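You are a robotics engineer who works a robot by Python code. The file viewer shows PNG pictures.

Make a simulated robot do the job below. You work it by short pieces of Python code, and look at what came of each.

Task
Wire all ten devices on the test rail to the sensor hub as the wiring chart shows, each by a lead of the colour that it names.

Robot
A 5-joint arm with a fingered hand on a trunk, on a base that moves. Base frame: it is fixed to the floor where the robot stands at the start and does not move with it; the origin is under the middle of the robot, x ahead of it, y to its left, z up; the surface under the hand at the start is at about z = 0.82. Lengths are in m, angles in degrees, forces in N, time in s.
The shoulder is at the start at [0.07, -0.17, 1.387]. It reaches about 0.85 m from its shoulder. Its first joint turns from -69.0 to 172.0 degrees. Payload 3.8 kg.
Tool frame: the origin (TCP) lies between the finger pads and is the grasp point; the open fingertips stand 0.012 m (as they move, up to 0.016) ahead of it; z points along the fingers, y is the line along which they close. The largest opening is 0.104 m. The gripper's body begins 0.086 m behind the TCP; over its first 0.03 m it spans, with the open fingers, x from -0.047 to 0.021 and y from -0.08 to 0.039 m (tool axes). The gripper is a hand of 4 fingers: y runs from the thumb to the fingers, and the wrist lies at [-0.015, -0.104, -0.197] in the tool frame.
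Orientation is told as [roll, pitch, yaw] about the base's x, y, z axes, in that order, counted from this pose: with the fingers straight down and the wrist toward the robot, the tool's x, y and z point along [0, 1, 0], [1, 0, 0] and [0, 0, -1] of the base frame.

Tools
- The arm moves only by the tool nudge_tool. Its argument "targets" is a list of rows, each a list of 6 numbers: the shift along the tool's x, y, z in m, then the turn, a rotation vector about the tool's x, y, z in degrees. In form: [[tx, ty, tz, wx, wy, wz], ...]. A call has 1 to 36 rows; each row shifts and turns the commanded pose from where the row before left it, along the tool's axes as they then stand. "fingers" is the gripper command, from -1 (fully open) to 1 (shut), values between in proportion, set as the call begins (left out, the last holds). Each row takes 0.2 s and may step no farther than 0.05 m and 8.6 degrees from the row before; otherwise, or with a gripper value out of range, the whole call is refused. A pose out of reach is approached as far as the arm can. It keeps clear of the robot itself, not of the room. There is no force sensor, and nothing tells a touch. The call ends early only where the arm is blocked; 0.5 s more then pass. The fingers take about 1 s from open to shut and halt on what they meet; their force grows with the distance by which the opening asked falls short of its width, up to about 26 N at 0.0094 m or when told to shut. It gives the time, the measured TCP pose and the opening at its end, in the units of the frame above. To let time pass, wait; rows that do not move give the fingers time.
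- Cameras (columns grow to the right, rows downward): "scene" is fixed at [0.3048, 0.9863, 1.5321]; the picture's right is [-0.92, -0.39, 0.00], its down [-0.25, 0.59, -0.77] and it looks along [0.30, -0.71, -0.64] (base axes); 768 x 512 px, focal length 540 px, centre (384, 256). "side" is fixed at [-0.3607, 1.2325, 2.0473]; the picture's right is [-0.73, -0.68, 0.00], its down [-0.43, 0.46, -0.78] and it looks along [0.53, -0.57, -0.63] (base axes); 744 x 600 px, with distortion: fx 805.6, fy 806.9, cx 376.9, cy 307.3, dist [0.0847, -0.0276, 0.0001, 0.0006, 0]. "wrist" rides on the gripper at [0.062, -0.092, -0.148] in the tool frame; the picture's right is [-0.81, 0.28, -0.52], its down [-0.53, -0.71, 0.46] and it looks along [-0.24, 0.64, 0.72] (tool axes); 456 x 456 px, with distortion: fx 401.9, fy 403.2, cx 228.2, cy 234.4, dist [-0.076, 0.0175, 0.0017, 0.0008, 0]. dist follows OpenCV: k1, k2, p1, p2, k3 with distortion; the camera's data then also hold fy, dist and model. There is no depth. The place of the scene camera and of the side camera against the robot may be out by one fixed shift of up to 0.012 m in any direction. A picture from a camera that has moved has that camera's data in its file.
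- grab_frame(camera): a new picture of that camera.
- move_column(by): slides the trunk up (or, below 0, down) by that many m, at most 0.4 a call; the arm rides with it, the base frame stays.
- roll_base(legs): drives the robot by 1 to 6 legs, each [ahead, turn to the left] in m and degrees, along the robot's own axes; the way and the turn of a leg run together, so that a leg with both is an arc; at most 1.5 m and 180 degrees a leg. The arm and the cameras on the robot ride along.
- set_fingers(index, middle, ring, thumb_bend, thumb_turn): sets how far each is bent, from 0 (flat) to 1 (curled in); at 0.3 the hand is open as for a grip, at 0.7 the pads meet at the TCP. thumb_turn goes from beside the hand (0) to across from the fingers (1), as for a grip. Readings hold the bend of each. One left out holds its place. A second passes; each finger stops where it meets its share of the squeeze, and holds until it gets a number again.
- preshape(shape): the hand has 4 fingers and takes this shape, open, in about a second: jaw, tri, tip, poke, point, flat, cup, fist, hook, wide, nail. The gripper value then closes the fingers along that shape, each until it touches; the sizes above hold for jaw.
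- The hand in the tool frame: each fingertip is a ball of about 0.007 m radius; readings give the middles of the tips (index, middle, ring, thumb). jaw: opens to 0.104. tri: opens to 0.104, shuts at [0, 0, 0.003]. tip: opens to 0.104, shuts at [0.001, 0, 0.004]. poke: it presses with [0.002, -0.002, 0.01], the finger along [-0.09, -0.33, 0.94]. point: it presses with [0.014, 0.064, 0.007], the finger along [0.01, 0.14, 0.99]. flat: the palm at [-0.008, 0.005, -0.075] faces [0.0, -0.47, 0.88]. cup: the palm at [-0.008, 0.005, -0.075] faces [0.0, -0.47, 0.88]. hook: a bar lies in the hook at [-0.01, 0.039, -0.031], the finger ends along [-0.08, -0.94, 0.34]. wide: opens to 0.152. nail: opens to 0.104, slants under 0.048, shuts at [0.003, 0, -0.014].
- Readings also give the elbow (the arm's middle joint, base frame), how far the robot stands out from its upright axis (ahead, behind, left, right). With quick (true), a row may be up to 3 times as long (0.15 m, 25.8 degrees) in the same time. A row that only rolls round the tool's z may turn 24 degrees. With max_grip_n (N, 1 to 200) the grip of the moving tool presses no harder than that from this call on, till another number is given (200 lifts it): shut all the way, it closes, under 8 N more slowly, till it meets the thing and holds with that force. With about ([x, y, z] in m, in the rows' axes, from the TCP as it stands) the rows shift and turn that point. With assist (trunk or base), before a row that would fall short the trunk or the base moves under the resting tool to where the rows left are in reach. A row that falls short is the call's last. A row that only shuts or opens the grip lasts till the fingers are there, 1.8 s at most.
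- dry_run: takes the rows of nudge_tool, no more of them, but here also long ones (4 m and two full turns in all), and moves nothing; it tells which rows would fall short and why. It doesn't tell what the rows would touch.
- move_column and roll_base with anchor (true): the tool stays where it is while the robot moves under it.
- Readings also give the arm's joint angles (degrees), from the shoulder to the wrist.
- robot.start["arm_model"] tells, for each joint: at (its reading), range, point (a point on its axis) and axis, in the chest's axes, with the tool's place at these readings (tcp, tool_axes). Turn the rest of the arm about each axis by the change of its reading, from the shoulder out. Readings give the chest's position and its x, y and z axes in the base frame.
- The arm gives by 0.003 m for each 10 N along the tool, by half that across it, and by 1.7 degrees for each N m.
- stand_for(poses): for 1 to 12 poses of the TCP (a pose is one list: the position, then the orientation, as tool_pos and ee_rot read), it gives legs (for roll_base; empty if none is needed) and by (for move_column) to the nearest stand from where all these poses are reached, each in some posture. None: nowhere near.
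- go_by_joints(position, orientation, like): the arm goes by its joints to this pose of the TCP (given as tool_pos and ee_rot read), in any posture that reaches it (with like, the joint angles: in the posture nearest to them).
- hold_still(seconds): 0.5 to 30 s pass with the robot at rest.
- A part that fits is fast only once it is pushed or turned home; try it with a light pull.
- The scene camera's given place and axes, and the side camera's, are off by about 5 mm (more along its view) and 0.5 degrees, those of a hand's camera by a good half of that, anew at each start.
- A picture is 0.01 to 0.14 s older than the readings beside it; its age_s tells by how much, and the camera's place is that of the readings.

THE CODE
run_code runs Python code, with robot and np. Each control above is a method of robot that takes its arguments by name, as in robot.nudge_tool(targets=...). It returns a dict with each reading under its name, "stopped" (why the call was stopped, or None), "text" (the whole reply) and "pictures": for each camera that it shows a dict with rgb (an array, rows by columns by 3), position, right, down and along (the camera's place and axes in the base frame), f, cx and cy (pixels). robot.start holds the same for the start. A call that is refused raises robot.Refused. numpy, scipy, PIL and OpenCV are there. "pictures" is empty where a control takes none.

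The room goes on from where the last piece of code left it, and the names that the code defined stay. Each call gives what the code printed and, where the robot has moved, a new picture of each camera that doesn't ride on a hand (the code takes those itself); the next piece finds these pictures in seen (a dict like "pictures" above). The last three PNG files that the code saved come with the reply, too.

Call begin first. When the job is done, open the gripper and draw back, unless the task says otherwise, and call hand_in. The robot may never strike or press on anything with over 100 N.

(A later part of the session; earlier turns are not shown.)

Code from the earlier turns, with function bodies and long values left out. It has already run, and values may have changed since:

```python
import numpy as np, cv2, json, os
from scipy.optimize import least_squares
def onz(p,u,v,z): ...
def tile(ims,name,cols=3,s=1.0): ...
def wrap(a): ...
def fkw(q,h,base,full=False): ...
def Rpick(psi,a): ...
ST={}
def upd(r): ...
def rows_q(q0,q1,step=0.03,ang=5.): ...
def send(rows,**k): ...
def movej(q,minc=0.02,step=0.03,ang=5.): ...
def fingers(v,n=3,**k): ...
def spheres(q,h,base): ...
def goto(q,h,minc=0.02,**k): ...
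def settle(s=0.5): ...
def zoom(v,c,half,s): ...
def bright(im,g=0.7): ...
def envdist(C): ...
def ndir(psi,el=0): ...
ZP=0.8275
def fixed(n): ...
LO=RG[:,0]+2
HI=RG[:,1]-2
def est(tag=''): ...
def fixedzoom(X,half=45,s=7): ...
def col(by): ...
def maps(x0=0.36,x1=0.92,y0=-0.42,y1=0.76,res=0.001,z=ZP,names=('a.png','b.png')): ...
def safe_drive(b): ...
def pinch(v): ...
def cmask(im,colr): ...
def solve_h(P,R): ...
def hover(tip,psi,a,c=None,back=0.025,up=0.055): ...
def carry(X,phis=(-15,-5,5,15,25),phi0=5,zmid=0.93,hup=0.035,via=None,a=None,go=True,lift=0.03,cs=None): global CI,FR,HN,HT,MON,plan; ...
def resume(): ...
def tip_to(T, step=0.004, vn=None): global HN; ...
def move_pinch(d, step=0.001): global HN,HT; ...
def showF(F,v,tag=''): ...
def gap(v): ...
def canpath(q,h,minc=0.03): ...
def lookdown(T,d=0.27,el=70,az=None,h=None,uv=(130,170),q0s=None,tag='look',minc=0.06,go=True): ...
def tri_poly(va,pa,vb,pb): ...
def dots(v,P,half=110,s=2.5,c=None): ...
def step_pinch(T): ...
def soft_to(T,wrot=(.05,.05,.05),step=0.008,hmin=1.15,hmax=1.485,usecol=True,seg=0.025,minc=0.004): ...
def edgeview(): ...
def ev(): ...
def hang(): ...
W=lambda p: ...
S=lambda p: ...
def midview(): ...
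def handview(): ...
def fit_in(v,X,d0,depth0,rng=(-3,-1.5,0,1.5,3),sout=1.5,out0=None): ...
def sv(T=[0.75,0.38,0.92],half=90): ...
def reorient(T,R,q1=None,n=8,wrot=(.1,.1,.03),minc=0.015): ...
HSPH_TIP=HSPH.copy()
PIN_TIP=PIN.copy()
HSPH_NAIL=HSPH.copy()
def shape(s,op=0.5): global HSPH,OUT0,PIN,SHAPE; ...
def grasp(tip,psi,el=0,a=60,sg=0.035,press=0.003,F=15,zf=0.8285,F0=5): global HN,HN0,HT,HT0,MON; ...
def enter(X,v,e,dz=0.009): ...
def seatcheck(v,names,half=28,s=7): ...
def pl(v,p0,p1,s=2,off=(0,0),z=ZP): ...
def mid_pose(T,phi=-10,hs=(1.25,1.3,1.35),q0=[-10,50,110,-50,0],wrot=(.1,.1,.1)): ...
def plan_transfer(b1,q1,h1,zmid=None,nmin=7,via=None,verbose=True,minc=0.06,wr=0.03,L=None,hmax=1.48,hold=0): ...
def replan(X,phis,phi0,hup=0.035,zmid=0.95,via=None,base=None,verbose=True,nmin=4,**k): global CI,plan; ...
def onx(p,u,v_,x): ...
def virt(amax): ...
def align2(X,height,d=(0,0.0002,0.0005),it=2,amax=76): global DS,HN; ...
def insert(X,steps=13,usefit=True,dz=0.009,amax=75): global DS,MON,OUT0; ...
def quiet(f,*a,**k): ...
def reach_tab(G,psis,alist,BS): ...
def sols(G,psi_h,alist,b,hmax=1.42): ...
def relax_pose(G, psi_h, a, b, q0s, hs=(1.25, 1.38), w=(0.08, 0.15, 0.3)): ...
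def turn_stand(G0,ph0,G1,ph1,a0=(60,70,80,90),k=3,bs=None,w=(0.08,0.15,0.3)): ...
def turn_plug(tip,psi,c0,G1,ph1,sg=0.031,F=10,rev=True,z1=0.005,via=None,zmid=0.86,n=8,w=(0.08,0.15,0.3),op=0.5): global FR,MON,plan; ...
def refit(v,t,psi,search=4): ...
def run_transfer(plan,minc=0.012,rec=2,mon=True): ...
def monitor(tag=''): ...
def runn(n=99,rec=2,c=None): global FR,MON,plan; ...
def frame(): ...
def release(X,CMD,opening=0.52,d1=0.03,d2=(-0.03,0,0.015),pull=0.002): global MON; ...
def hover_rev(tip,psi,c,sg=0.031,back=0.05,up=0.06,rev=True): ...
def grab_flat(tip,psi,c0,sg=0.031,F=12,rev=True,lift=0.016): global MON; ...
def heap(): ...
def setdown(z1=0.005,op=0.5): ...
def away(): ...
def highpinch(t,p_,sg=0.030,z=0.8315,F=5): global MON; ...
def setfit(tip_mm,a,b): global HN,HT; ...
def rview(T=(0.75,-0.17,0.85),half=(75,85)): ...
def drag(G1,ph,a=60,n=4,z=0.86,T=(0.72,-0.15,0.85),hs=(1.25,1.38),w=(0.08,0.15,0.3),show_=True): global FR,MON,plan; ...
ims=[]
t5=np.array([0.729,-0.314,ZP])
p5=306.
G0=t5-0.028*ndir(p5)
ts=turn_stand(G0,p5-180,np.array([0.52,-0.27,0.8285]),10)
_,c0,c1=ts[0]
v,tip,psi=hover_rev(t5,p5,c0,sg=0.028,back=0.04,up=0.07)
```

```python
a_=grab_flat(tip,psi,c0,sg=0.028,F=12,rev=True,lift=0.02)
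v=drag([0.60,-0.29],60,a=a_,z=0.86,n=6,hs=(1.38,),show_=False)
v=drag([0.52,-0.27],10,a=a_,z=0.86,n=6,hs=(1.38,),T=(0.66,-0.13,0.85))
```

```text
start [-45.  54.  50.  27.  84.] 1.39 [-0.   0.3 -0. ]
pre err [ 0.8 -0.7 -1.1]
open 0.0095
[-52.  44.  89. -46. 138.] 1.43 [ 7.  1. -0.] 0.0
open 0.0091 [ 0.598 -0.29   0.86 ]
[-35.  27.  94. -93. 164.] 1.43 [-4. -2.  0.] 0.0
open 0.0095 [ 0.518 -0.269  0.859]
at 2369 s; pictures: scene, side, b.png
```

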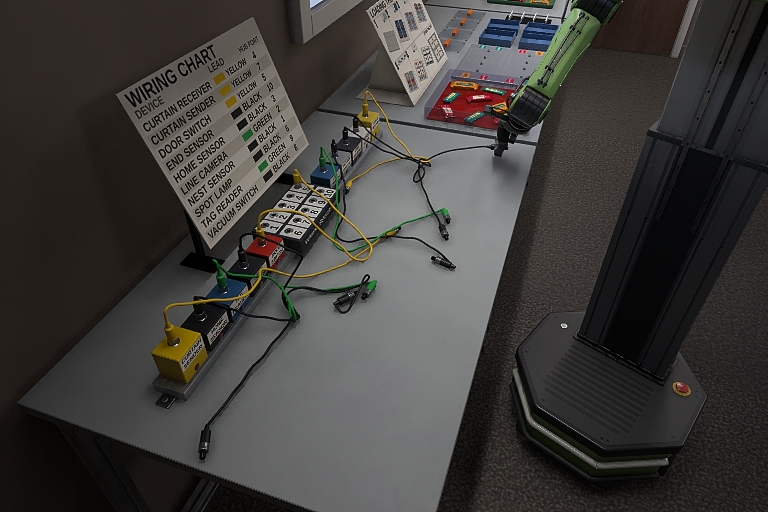

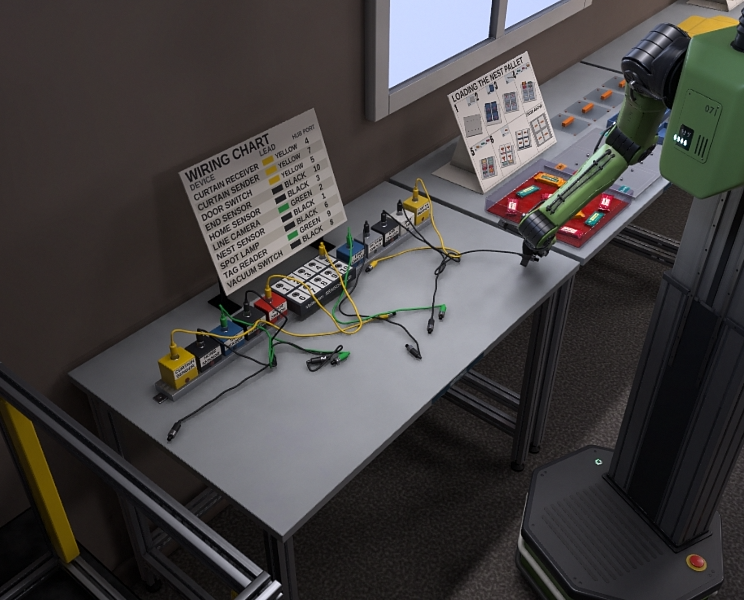

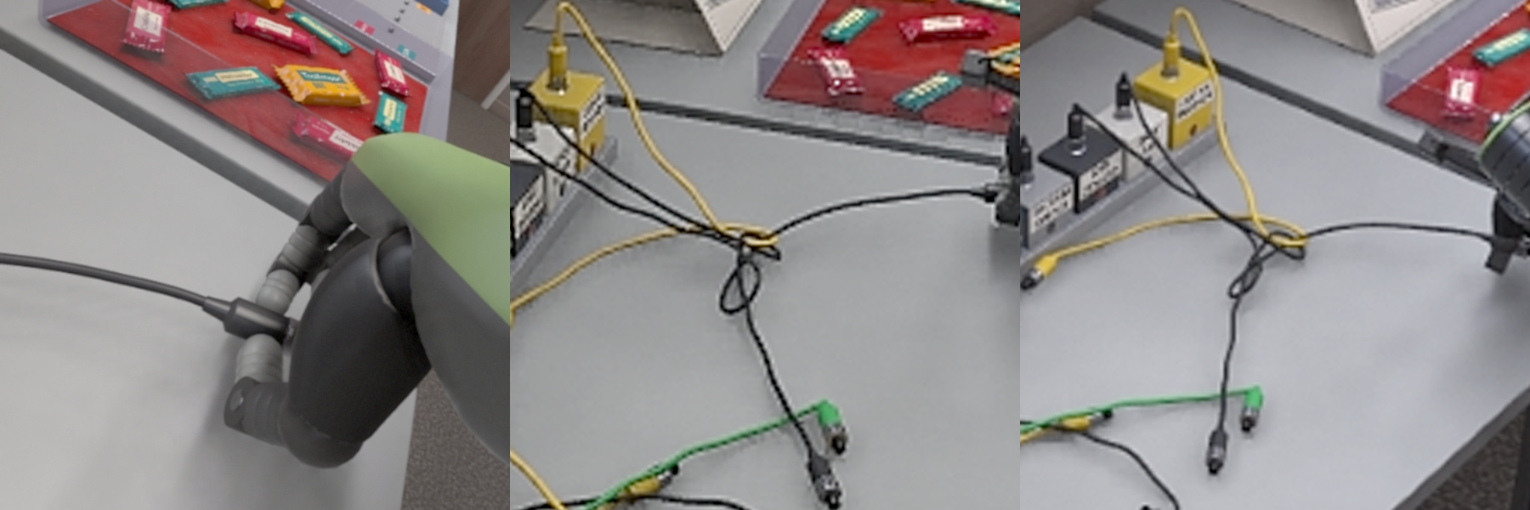

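```python
setdown();ims=[]
v1=lookdown([0.76,-0.03,0.825],0.27,70,uv=(130,200))
tile([cv2.resize(ims[-1],(912,912),interpolation=cv2.INTER_CUBIC)],'c.png',1);ms=maps(0.4,0.92,-0.42,0.3)
```

```text
look cost 0.26 [  6.  28.  73. -91. 158.] 1.44
at 2380 s; pictures: scene, side, c.png, a.png, b.png
```

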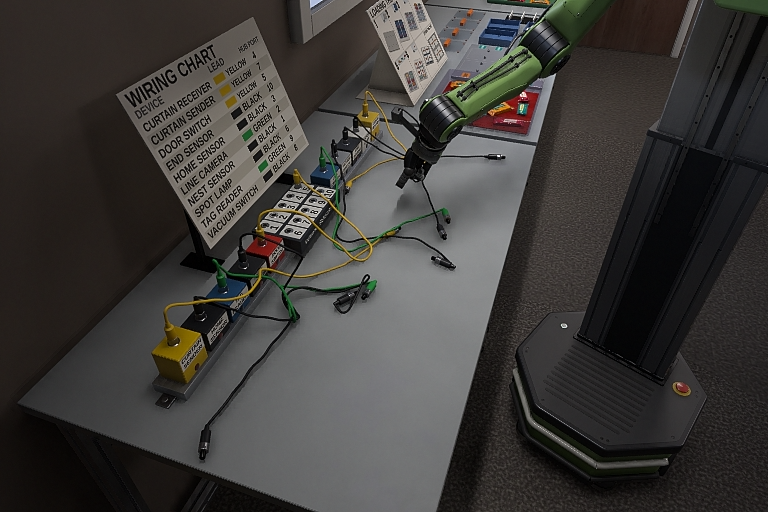

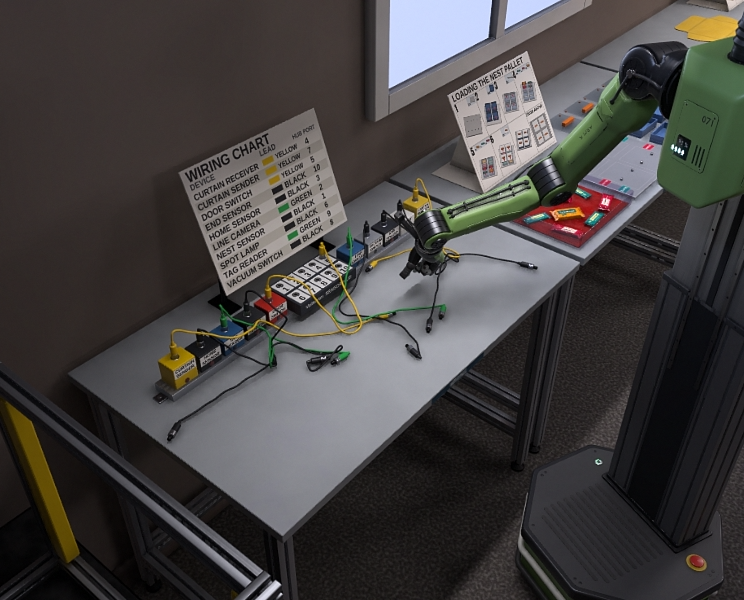

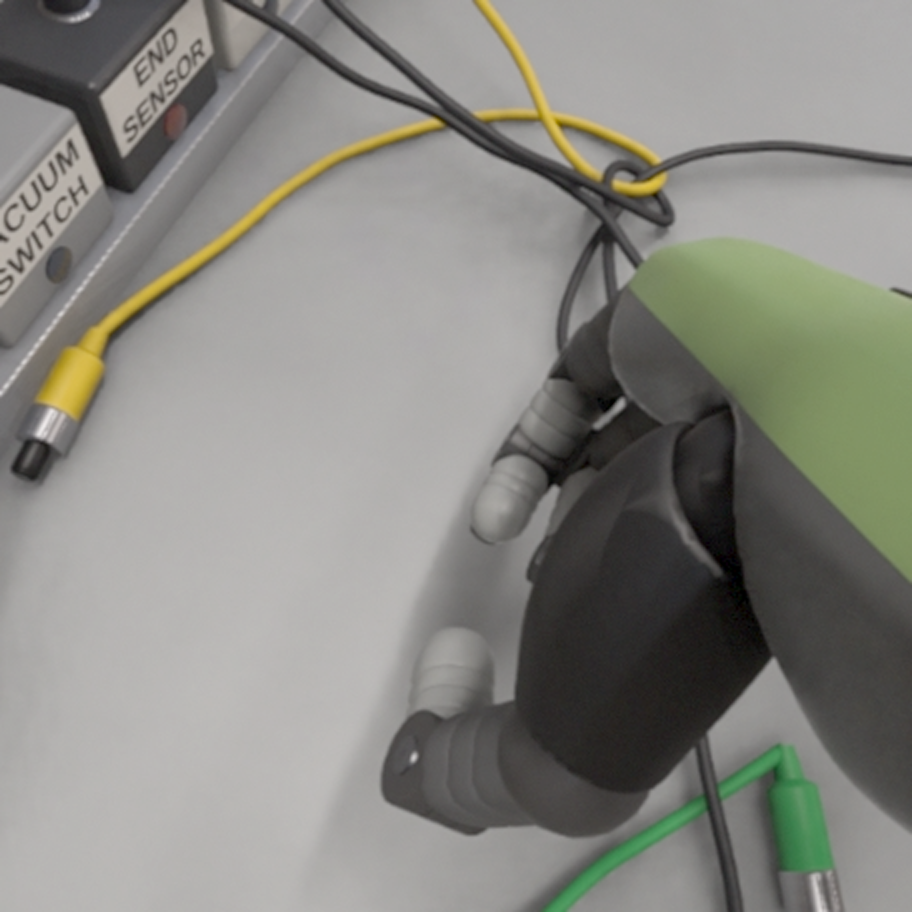

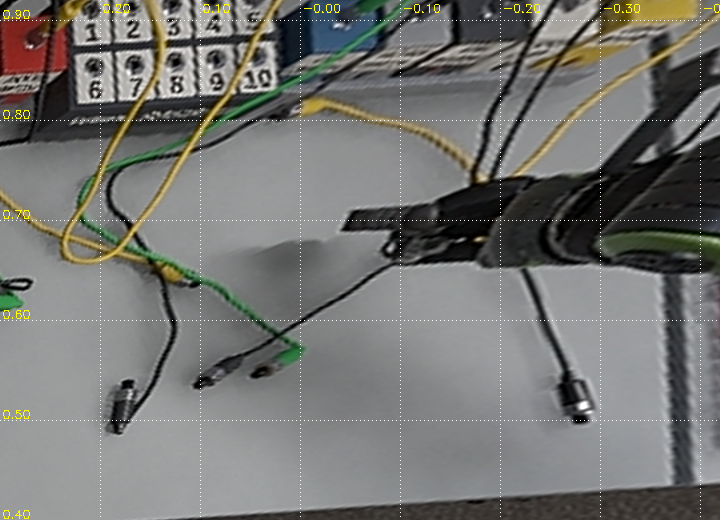

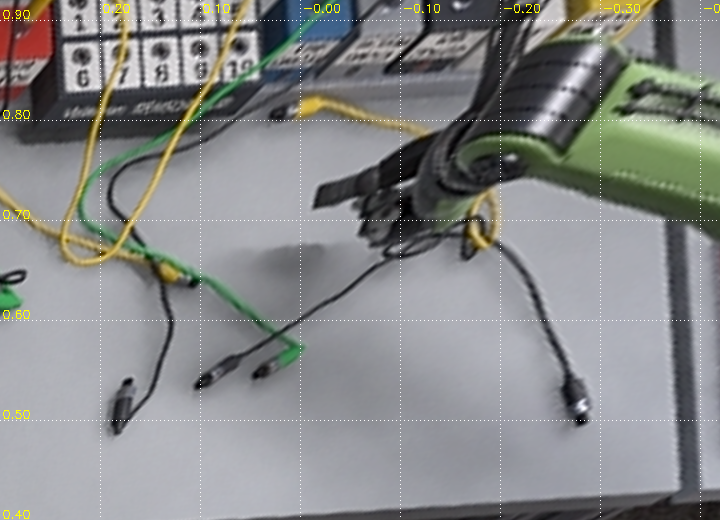

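```python
t3,p3=pl(v1,(22,478),(102,330));t3,p3,s_=refit(v1,t3,p3);print('Y3',t3,p3,s_)
for uv in [(140,300),(200,260),(250,222),(300,180),(350,150),(420,127)]: print('cable',np.round(onz(v1,uv[0]/2,uv[1]/2,0.822),3))
for uv in [(100,305),(170,215),(250,115),(330,25)]: print('rail foot',np.round(onz(v1,uv[0]/2,uv[1]/2,0.820),3))
for uv in [(0,392),(100,262),(200,140),(300,15)]: print('rail top',np.round(onz(v1,uv[0]/2,uv[1]/2,0.840),3))
im,m=zoom(v1,np.array([70.,140.]),70,6);cv2.imwrite('a.png',cv2.cvtColor(bright(im,0.7),cv2.COLOR_RGB2BGR))
print(HSPH_NAIL,HSPH_TIP,PIN_TIP)
```

```text
Y3 [0.8047 0.029  0.8275] 101.64380289496279 0.21804025255796985
cable [ 0.815 -0.043  0.822]
cable [ 0.807 -0.068  0.822]
cable [ 0.801 -0.091  0.822]
cable [ 0.796 -0.117  0.822]
cable [ 0.787 -0.14   0.822]
cable [ 0.769 -0.165  0.822]
rail foot [ 0.827 -0.036  0.82 ]
rail foot [ 0.829 -0.081  0.82 ]
rail foot [ 0.832 -0.139  0.82 ]
rail foot [ 0.832 -0.202  0.82 ]
rail top [0.82  0.012 0.84 ]
rail top [ 0.823 -0.041  0.84 ]
rail top [ 0.826 -0.102  0.84 ]
rail top [ 0.831 -0.178  0.84 ]
[[ 0.002  0.036 -0.028  0.01 ]
 [ 0.002 -0.042 -0.02   0.01 ]
 [ 0.     0.03  -0.05   0.014]
 [ 0.    -0.035 -0.06   0.018]
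 [-0.012  0.025 -0.035  0.012]
 [-0.03   0.025 -0.04   0.012]
 [-0.013 -0.015 -0.1    0.04 ]
 [-0.015 -0.06  -0.14   0.045]
 [ 0.062 -0.092 -0.148  0.03 ]
 [-0.015 -0.104 -0.197  0.05 ]
 [ 0.003  0.02  -0.014  0.007]
 [ 0.003 -0.02  -0.014  0.007]] [[ 0.     0.02  -0.02   0.012]
 [ 0.    -0.02  -0.02   0.012]
 [ 0.     0.03  -0.05   0.014]
 [ 0.    -0.035 -0.06   0.018]
 [-0.012  0.025 -0.035  0.012]
 [-0.03   0.025 -0.04   0.012]
 [-0.013 -0.015 -0.1    0.04 ]
 [-0.015 -0.06  -0.14   0.045]
 [ 0.062 -0.092 -0.148  0.03 ]
 [-0.015 -0.104 -0.197  0.05 ]
 [ 0.     0.022  0.003  0.008]
 [ 0.    -0.022  0.003  0.008]] [ 0.0003 -0.0003  0.0035]
at 2380 s; pictures: a.png
```

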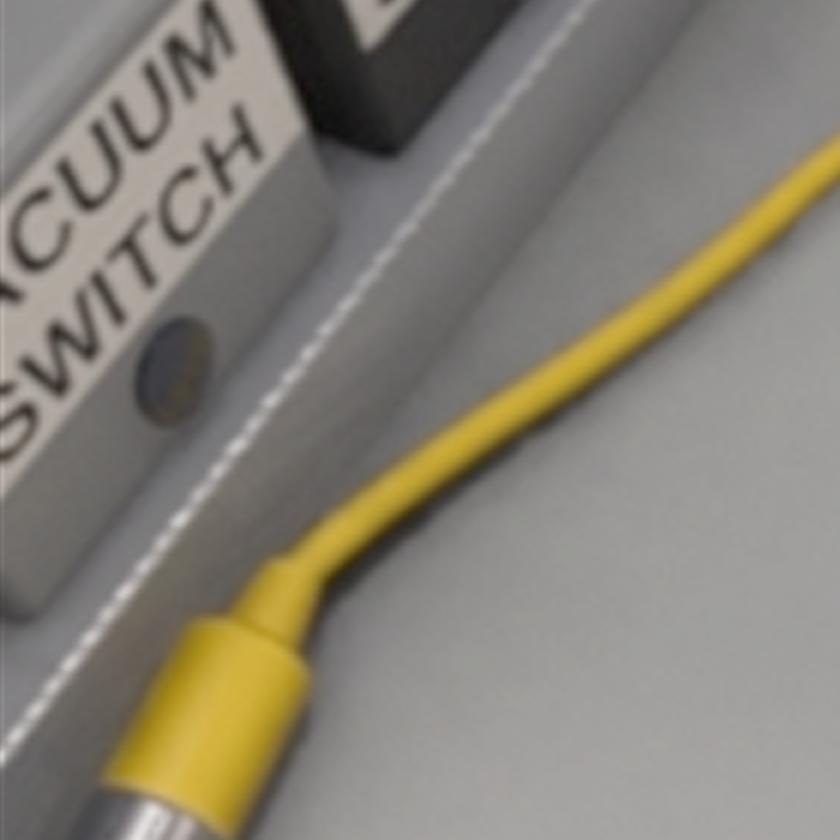

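```python
shape('tip',0.9);print(ST['r']['fingertips'],ST['r']['opening'])
G=np.array([0.813,-0.082,0.8285])
for ph in (0,10,20):
    en=relax_pose(G,ph,60,ST['base'],[ST['q']],hs=(1.3,1.38));C,rr=spheres(en['q'],en['h'],ST['base']);print(ph,np.round(en['q']),round(en['h'],3),np.round(en['er']),np.round(envdist(C)-rr,3))
```

```text
[[0.0004, 0.0104, 0.0036], [-0.0097, -0.0037, -0.0466], [-0.0254, -0.0072, -0.0551], [0.0, -0.0113, 0.0026]] 0.0054
0 [ 12.  44.  63. -98. 153.] 1.285 [ 0. -0.  0.] [0.011 0.009 0.025 0.022 0.024 0.019 0.036 0.063 0.076 0.108 0.001 0.001 0.163 0.154 0.144 0.14  0.304 0.233]
10 [  6.  44.  67. -91. 149.] 1.306 [ 0. -0. -0.] [ 0.007  0.012  0.019  0.027  0.024  0.019  0.038  0.071  0.081  0.121 -0.     0.001  0.178  0.165  0.151  0.143  0.323  0.249]
20 [  0.  45.  69. -82. 146.] 1.323 [-0. -0. -0.] [ 0.004  0.015  0.013  0.032  0.019  0.019  0.038  0.077  0.087  0.124 -0.004  0.001  0.193  0.176  0.159  0.147  0.339  0.265]
at 2384 s; pictures: scene, side
```

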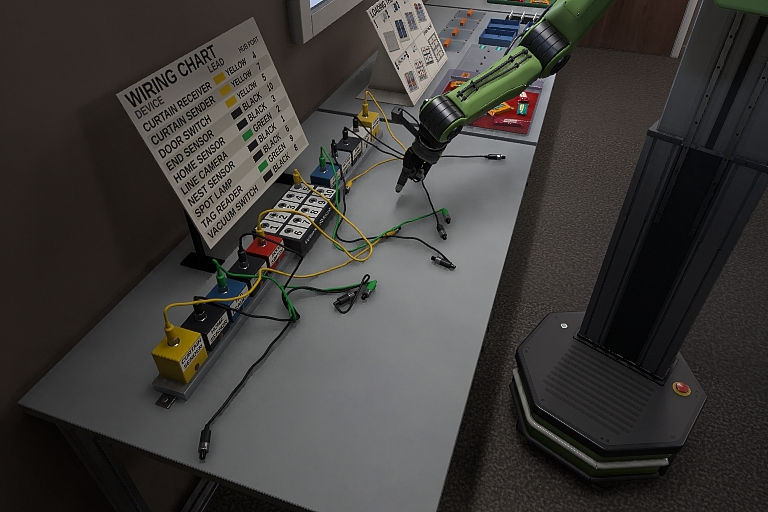

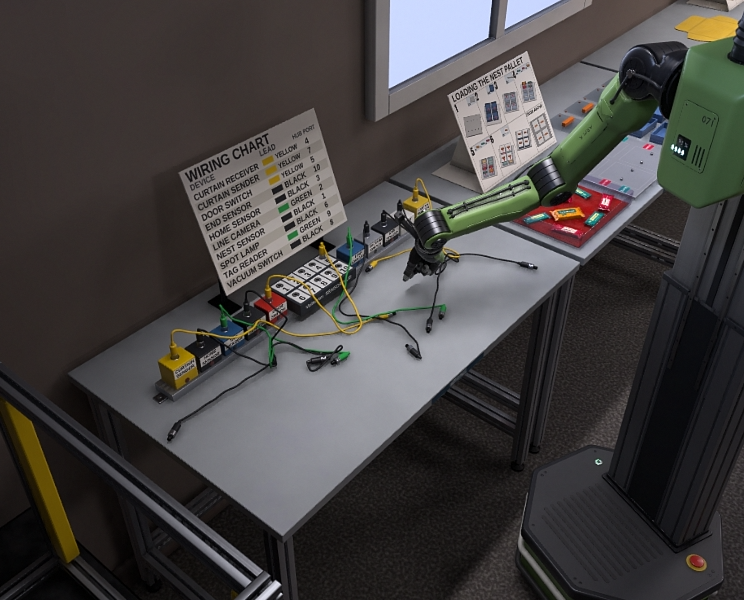

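```python
fingers(1.0,3,max_grip_n=3)
en=relax_pose(G+[-0.03,0,0],3,60,ST['base'],[ST['q']],hs=(1.3,));goto(en['q'],en['h']+0.07,0.02);col(-0.045);settle()
v=est();print(pinch(v));move_pinch(np.r_[(G-pinch(v))[:2],0],0.004);settle();v=est();print(pinch(v),ST['r']['fingertips'])
pts=np.array([[G[0],G[1]+d,0.8275] for d in (-0.007,0.007)])
tile([cv2.resize(dots(v,pts,80,3.5),(560,560))]+[cv2.resize(x,(560,560)) for x in fixedzoom(pinch(v),35)],'b.png',3,0.9)
```

```text
[ 0.7832 -0.0814  0.8554]
[ 0.8131 -0.0824  0.8545] [[0.0015, 0.0049, 0.0047], [-0.0077, -0.0031, -0.0532], [-0.0247, -0.0064, -0.0604], [0.0001, -0.0057, 0.0027]]
at 2392 s; pictures: scene, side, b.png
```

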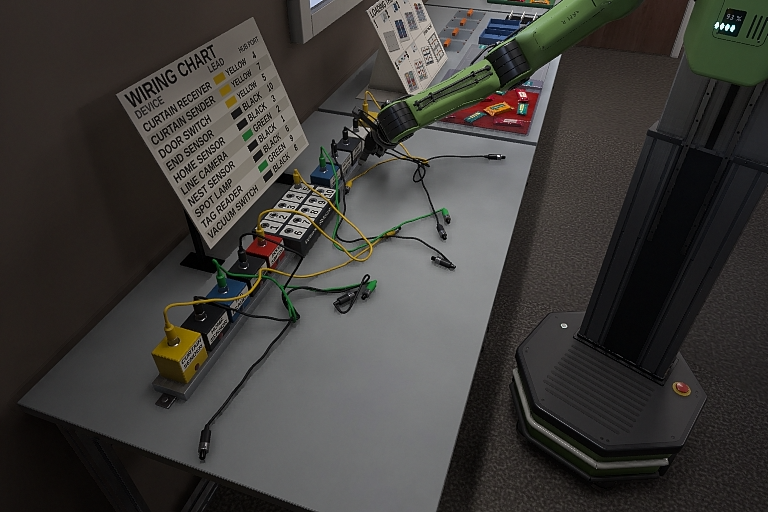

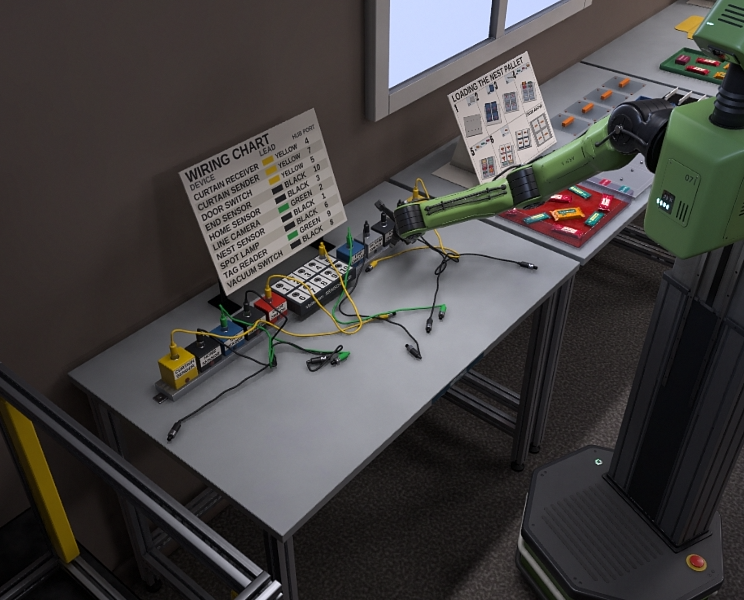

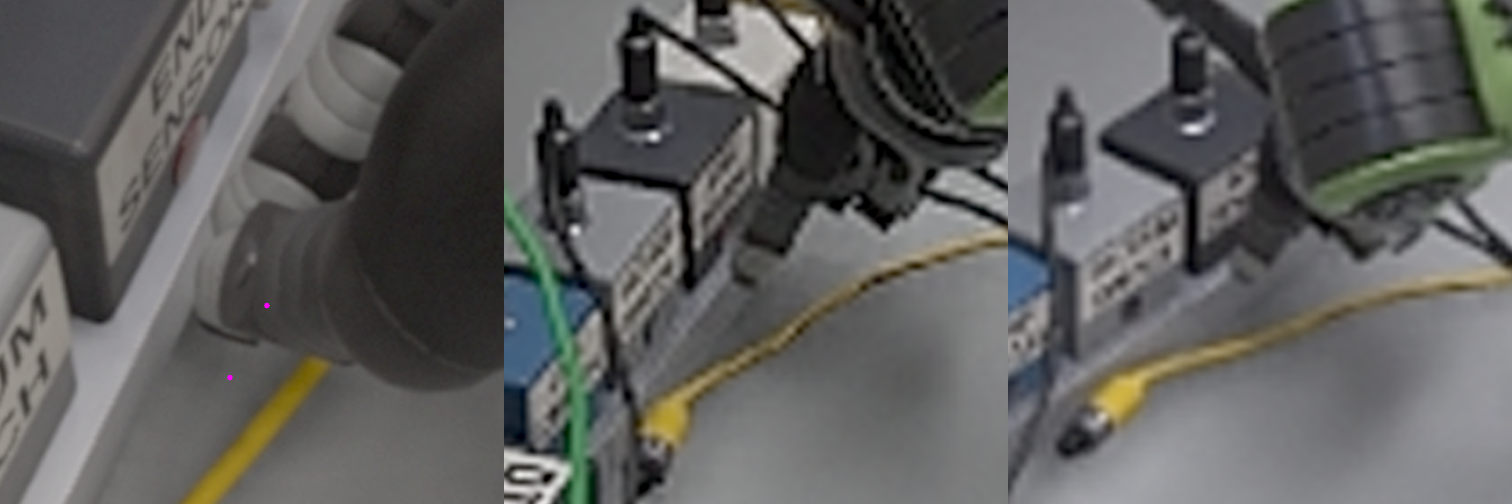

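```python
col(0.8275-pinch(v)[2]);settle();v=est();print(pinch(v));MON=[cv2.resize(bright(v['rgb'],0.6),(450,450))]
move_pinch([-0.025,0.003,0],0.003);settle();v=est();print(pinch(v));MON.append(cv2.resize(bright(v['rgb'],0.6),(450,450)))
move_pinch([-0.025,0.005,0.8275-pinch(v)[2]],0.003);settle();v=est();print(pinch(v));MON.append(cv2.resize(bright(v['rgb'],0.6),(450,450)))
tile(MON+[cv2.resize(fixedzoom(pinch(v),45)[0],(450,450))],'b.png',4,0.9)
```

```text
[ 0.8144 -0.0823  0.8294]
[ 0.7914 -0.0792  0.8294]
[ 0.765  -0.0743  0.8288]
at 2399 s; pictures: scene, side, b.png
```

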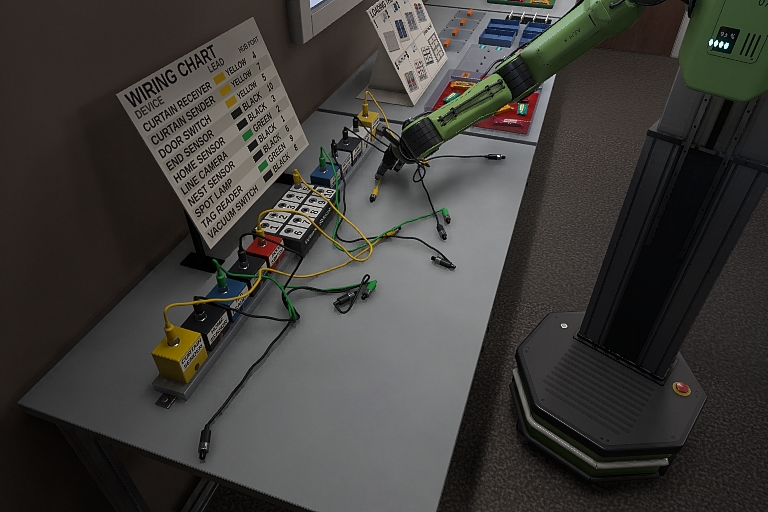

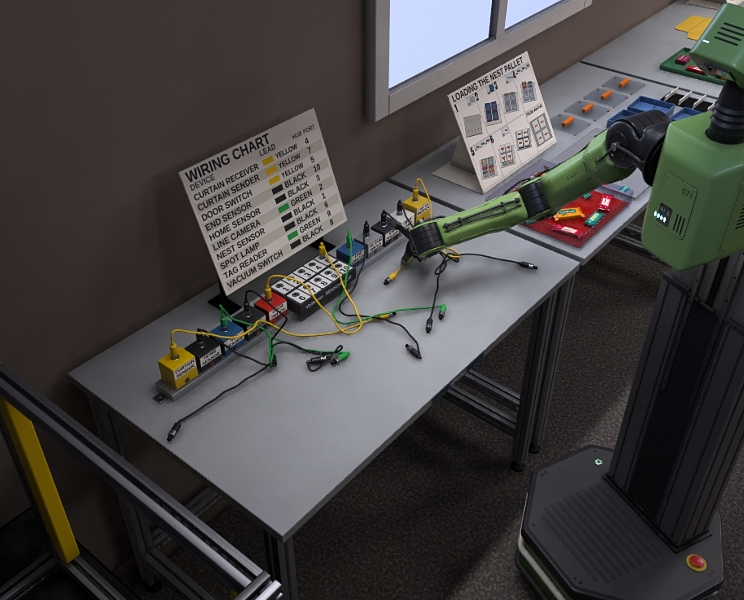

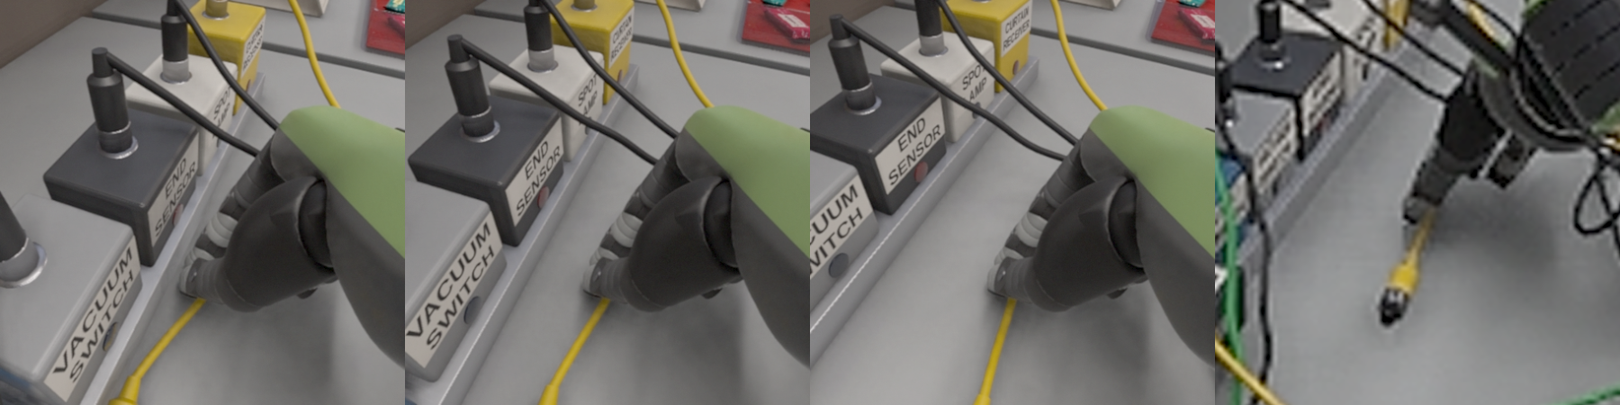

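```python
move_pinch([0.004,0,0.004],0.002);col(0.04);col(0.08);settle();shape('nail',0.5)
t,p_=np.array([0.735,0.03,ZP]),110
c_=fixed('scene');t,p_=pl(c_,(371,201.5),(379,181),s=1);print(t,p_)
ims=[];v=lookdown(t+[0,-0.03,0],0.25,70,uv=(130,230));tile([cv2.resize(ims[-1],(912,912),interpolation=cv2.INTER_CUBIC)],'c.png',1)
```

```text
[0.7335 0.0373 0.8275] 101.59152650571536
look cost 0.11 [  9.  27.  71. -93. 147.] 1.44
at 2410 s; pictures: scene, side, c.png
```

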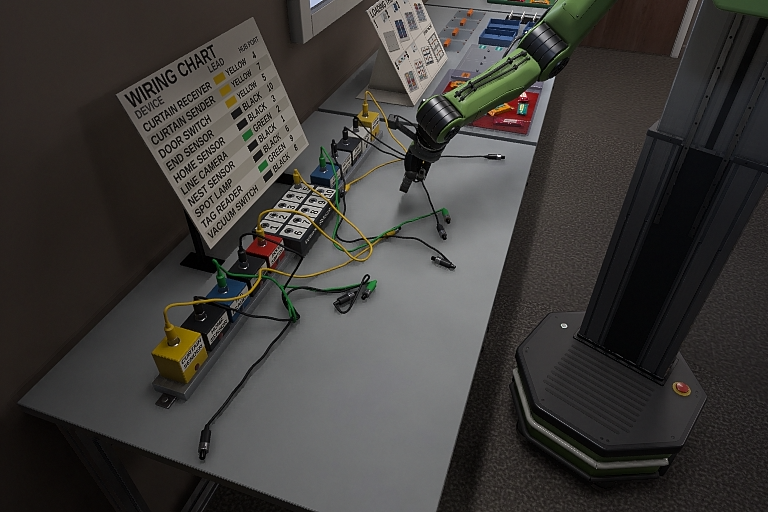

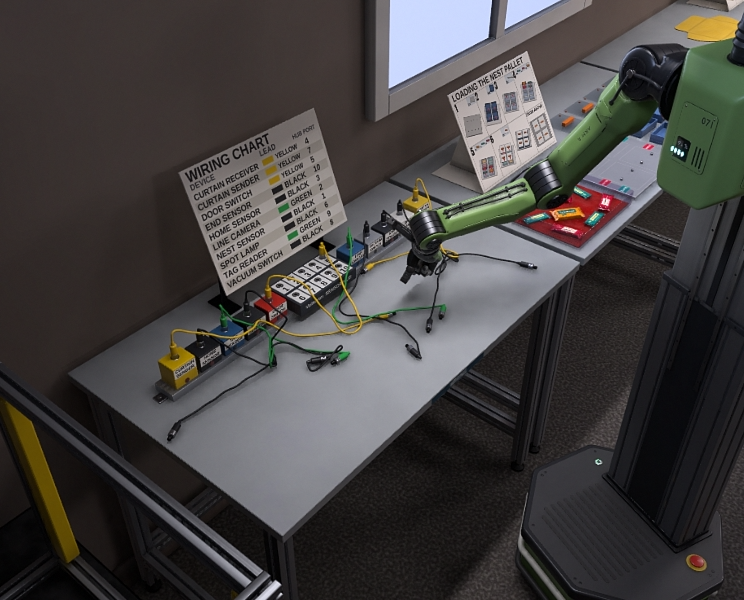

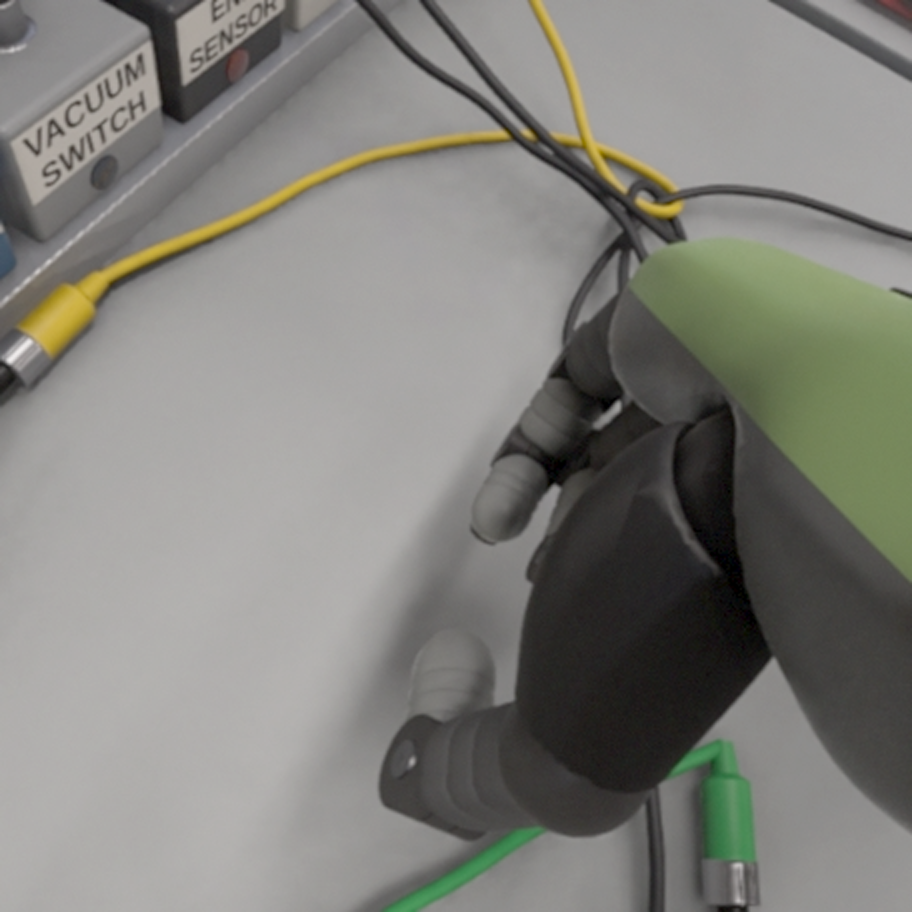

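```python
t3,p3=pl(v,(-12,398),(100,280));t3,p3,s_=refit(v,t3,p3);print('Y3',t3,p3,s_)
for uv in [(150,257),(200,237),(250,214),(300,187),(350,163)]: print('cable',np.round(onz(v,uv[0]/2,uv[1]/2,0.822),3))
IDX=np.array([0.002,0.020,-0.0138])
def flatq(G,ph,h,q0,pt,a=60,b=None):
    b=ST['base'] if b is None else b;R=Rpick(ph,a);n=ndir(ph);Wm=np.diag([1,0.02,0.3])@np.array([n,np.cross([0,0,1],n),[0,0,1]])
    def f(q):
        p,Rq=fkw(q,h,b);return np.r_[(p+Rq@pt-G)*1000,3*Rq[2,1]*57.3,0.3*wrap(np.degrees(np.arctan2(Rq[1,1],Rq[0,1]))-(ph-90)),0.01*(q-q0)]
    s=least_squares(f,np.clip(q0,LO+.1,HI-.1),bounds=(LO,HI),x_scale=10.);p,Rq=fkw(s.x,h,b);a_=np.degrees(np.arctan2(-Rq[2,2],Rq[:,2]@n))
    return s.x,np.abs(s.fun[:5]).max(),a_
Gf=np.array([0.745,0.0,0.8285]);en=relax_pose(Gf,95,60,ST['base'],[[-20,55,85,-30,110]]);print(np.round(en['q']),en['h'],en['er'])
for h in (en['h'],1.30,1.33):
    q=np.array([6,44,67,-91,149.]);print('h',h)
    for (x,y,ph) in [(0.813,-0.082,15),(0.79,-0.08,25),(0.775,-0.075,45),(0.765,-0.07,70),(0.765,-0.06,95),(0.765,0.0,95)]:
        q,e,a_=flatq(np.array([x,y,0.8285]),ph,h,q,IDX);C,rr=spheres(q,h,ST['base']);print('  ',ph,np.round(q),round(e,2),round(a_),np.round((envdist(C)-rr)[:10],3))
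```

```text
Y3 [0.8    0.0438 0.8275] 106.6022891511368 0.17965524397886118
cable [ 0.81  -0.028  0.822]
cable [ 0.804 -0.046  0.822]
cable [ 0.798 -0.066  0.822]
cable [ 0.794 -0.088  0.822]
cable [ 0.788 -0.111  0.822]
[-21.  51.  79. -24. 110.] 1.3216544251340534 [-5.2194 -0.5274 -0.1187]
h 1.3216544251340534
   15 [ 17.  41.  51. -86. 134.] 0.02 72 [0.001 0.004 0.007 0.019 0.012 0.011 0.02  0.052 0.058 0.102]
   25 [  2.  42.  70. -84. 139.] 0.01 66 [0.011 0.004 0.027 0.032 0.01  0.007 0.041 0.072 0.084 0.119]
   45 [-13.  46.  84. -71. 137.] 0.01 62 [0.011 0.004 0.026 0.03  0.009 0.005 0.038 0.067 0.125 0.112]
   70 [-28.  54.  88. -47. 134.] 0.01 61 [0.011 0.004 0.025 0.03  0.008 0.004 0.036 0.065 0.125 0.11 ]
   95 [-34.  60.  80. -17. 125.] 0.02 60 [0.011 0.004 0.025 0.029 0.008 0.003 0.035 0.064 0.125 0.108]
   95 [-22.  52.  73.  -9. 121.] 0.01 48 [ 0.009  0.003  0.02   0.023  0.003 -0.006  0.022  0.045  0.118  0.082]
h 1.3
   15 [ 11.  43.  61. -88. 140.] 0.0 66 [0.002 0.004 0.01  0.023 0.01  0.007 0.026 0.058 0.063 0.109]
   25 [ -1.  44.  77. -86. 143.] 0.01 62 [0.011 0.004 0.025 0.03  0.009 0.004 0.037 0.067 0.09  0.112]
   45 [-17.  50.  89. -71. 143.] 0.01 58 [0.011 0.004 0.024 0.029 0.007 0.002 0.034 0.062 0.124 0.106]
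   70 [-32.  59.  92. -48. 141.] 0.01 59 [0.011 0.004 0.024 0.029 0.007 0.002 0.035 0.063 0.124 0.107]
   95 [-40.  67.  86. -22. 132.] 0.01 62 [0.011 0.004 0.026 0.03  0.009 0.005 0.038 0.067 0.125 0.113]
   95 [-26.  56.  79. -14. 125.] 0.01 50 [ 0.009  0.003  0.021  0.024  0.004 -0.004  0.024  0.049  0.12   0.087]
h 1.33
   15 [ 21.  40.  44. -84. 130.] 0.06 76 [-0.     0.005  0.004  0.016  0.014  0.014  0.015  0.048  0.056  0.098]
   25 [  4.  41.  68. -83. 137.] 0.01 68 [0.012 0.004 0.027 0.032 0.011 0.008 0.042 0.074 0.082 0.121]
   45 [-12.  45.  82. -70. 135.] 0.01 63 [0.011 0.004 0.026 0.031 0.009 0.006 0.039 0.069 0.123 0.115]
   70 [-27.  53.  86. -47. 132.] 0.01 62 [0.011 0.004 0.025 0.03  0.008 0.004 0.037 0.066 0.125 0.111]
   95 [-32.  58.  78. -15. 123.] 0.02 59 [0.011 0.004 0.024 0.029 0.007 0.002 0.034 0.063 0.124 0.106]
   95 [-21.  50.  71.  -6. 119.] 0.01 47 [ 0.009  0.003  0.02   0.023  0.002 -0.006  0.021  0.044  0.117  0.08 ]
at 2410 s; pictures: none, as the robot has not moved
```

```python
H=1.31
I0=np.array([0.8075,-0.073,0.8285]);q,e,a_=flatq(I0+[-0.02,0,0],15,H,np.array([6,44,67,-91,149.]),IDX);goto(q,H+0.07,0.02);col(-0.05);settle()
def idxw(v): return v['Pm']+v['Rm']@v['tips'][0]
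def thw(v): return v['Pm']+v['Rm']@v['tips'][3]
v=est();print(idxw(v),thw(v),ST['h'])
q,e,a_=flatq(I0,15,H,q,IDX);movej(q,0.003);settle();v=est();print(idxw(v),thw(v))
col(0.8285-min(idxw(v)[2],thw(v)[2]));settle();v=est();print(idxw(v),thw(v),ST['h'])
tile([cv2.resize(dots(v,pinch(v),100,2.8),(560,560))]+[cv2.resize(x,(560,560)) for x in fixedzoom(pinch(v),35)],'b.png',3,0.9)
```

```text
[ 0.7891 -0.073   0.8475] [ 0.7773 -0.0323  0.8492] 1.3311
[ 0.8069 -0.0728  0.8476] [ 0.7952 -0.032   0.8492]
[ 0.8071 -0.0734  0.8304] [ 0.7953 -0.0326  0.8322] 1.3151
at 2417 s; pictures: scene, side, b.png
```

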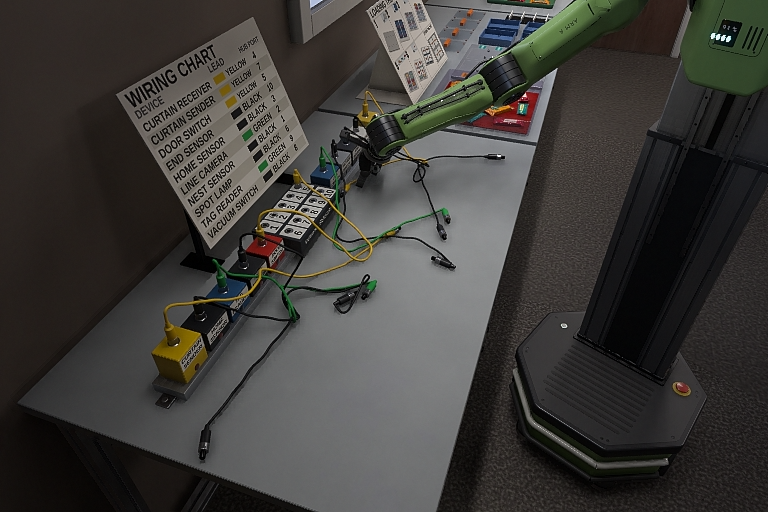

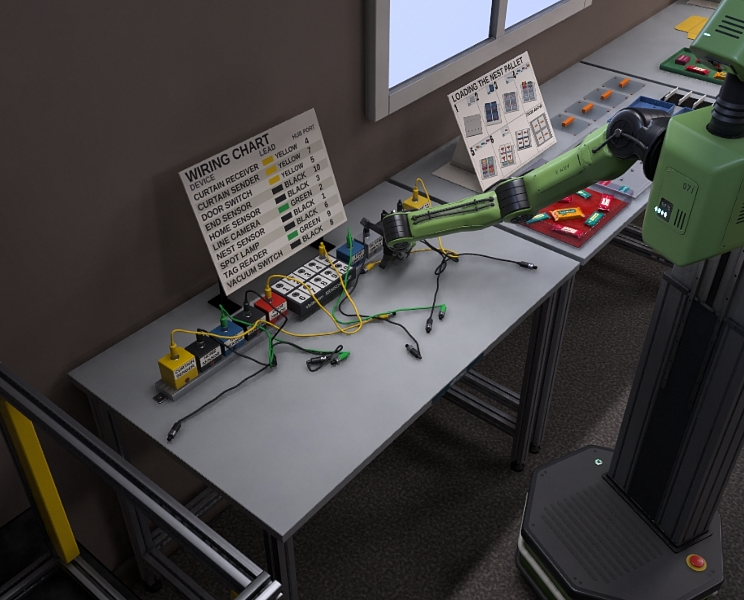

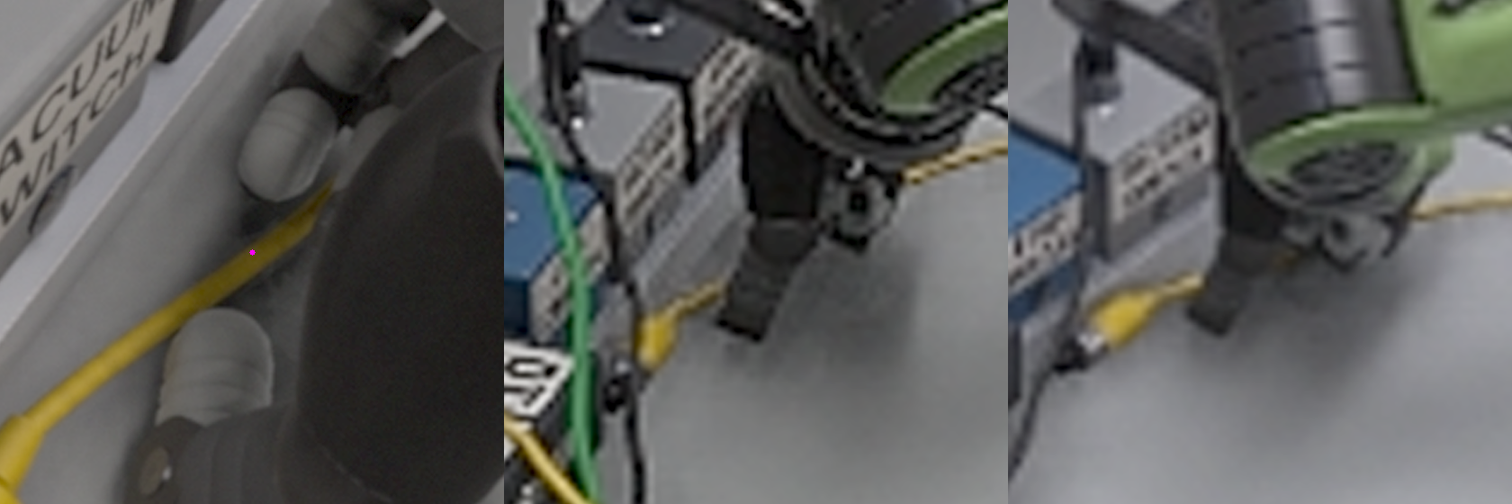

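```python
def slide(path,zt=0.8277,n=4):
    out=[]
    for (x,y,ph) in path:
        v=est();P0,R0=fkw(ST['q'],ST['h'],ST['base']);I=P0+R0@IDX;off=I-idxw(v);ph0=np.degrees(np.arctan2(R0[1,1],R0[0,1]))+90;T=np.array([x,y,zt])+off;q=ST['q'].copy();rows=[]
        for j in range(1,n+1):
            Gj=I+(T-I)*j/n;Gj[2]=T[2];qn,e,a_=flatq(Gj,ph0+wrap(ph-ph0)*j/n,ST['h'],q,IDX);assert e<1.5,e;rows+=list(rows_q(q,qn,0.01,3));q=qn
        r=send(rows);settle();v=est();print(np.round(idxw(v),4),np.round(thw(v),4),'a %.0f'%a_,r['stopped']);out.append(cv2.resize(bright(v['rgb'],0.6),(400,400)))
        if r['stopped']: break
    return v,out
v,o=slide([(0.79,-0.072,28),(0.775,-0.07,48),(0.765,-0.066,72),(0.76,-0.06,92)]);tile(o,'b.png',4)
```

```text
[ 0.7897 -0.0699  0.8282] [ 0.7697 -0.0331  0.8286] a 66 None
[ 0.7735 -0.0702  0.8279] [ 0.7421 -0.0432  0.8298] a 61 None
[ 0.7637 -0.0658  0.8276] [ 0.7284 -0.0547  0.8293] a 60 None
[ 0.7588 -0.0596  0.8282] [ 0.7216 -0.061   0.8288] a 61 None
at 2428 s; pictures: scene, side, b.png
```

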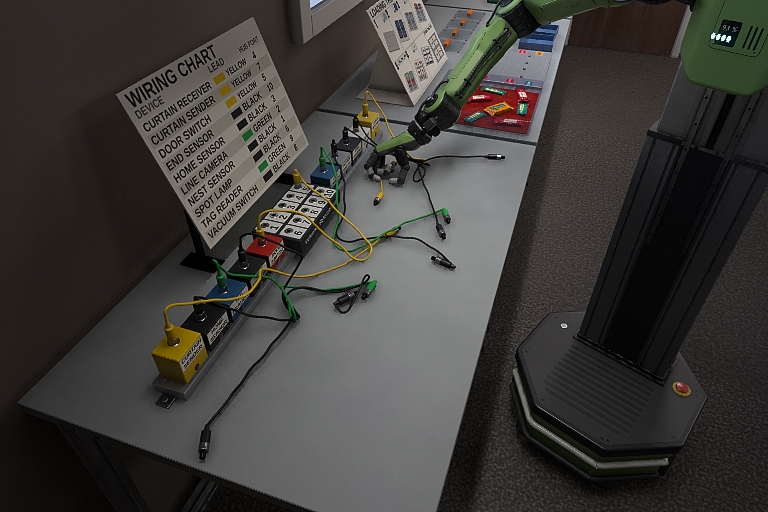

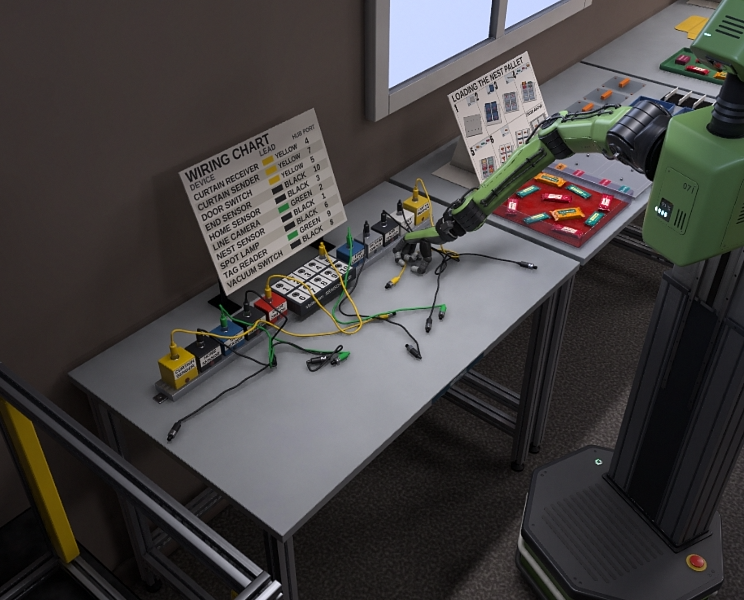

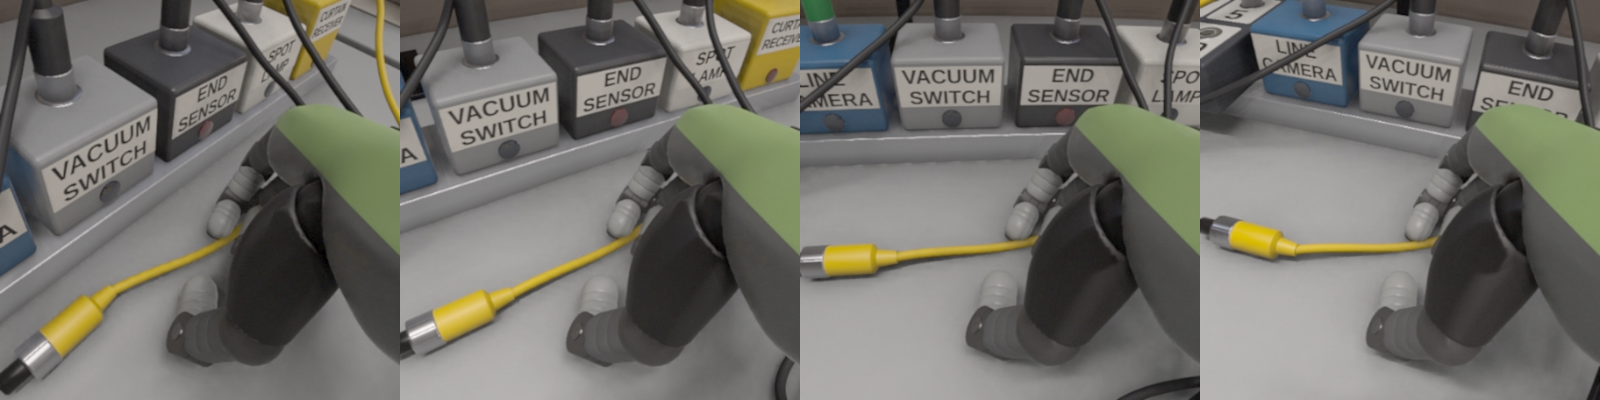

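```python
t,p_=pl(v,(1195,220),(1297,251),s=400/456,off=(1200,0));t,p_,s_=refit(v,t,p_);print(t,p_,s_)
v,o=slide([(0.745,-0.06,94)])
r=upd(robot.roll_base(legs=[[0.05,0]]));settle();v=est();print(idxw(v),thw(v),ST['base'])
tile(o+[cv2.resize(bright(v['rgb'],0.6),(400,400))],'a.png',2,1.5)
```

```text
[0.7215 0.0451 0.8275] 93.6637118791846 0.2494679792171817
[ 0.7462 -0.0605  0.8273] [ 0.7093 -0.0642  0.829 ] a 63 None
[ 0.7601 -0.0135  0.8286] [ 0.7244 -0.0165  0.829 ] [ 0.0978 -0.1556 71.5542]
at 2432 s; pictures: scene, side, a.png
```

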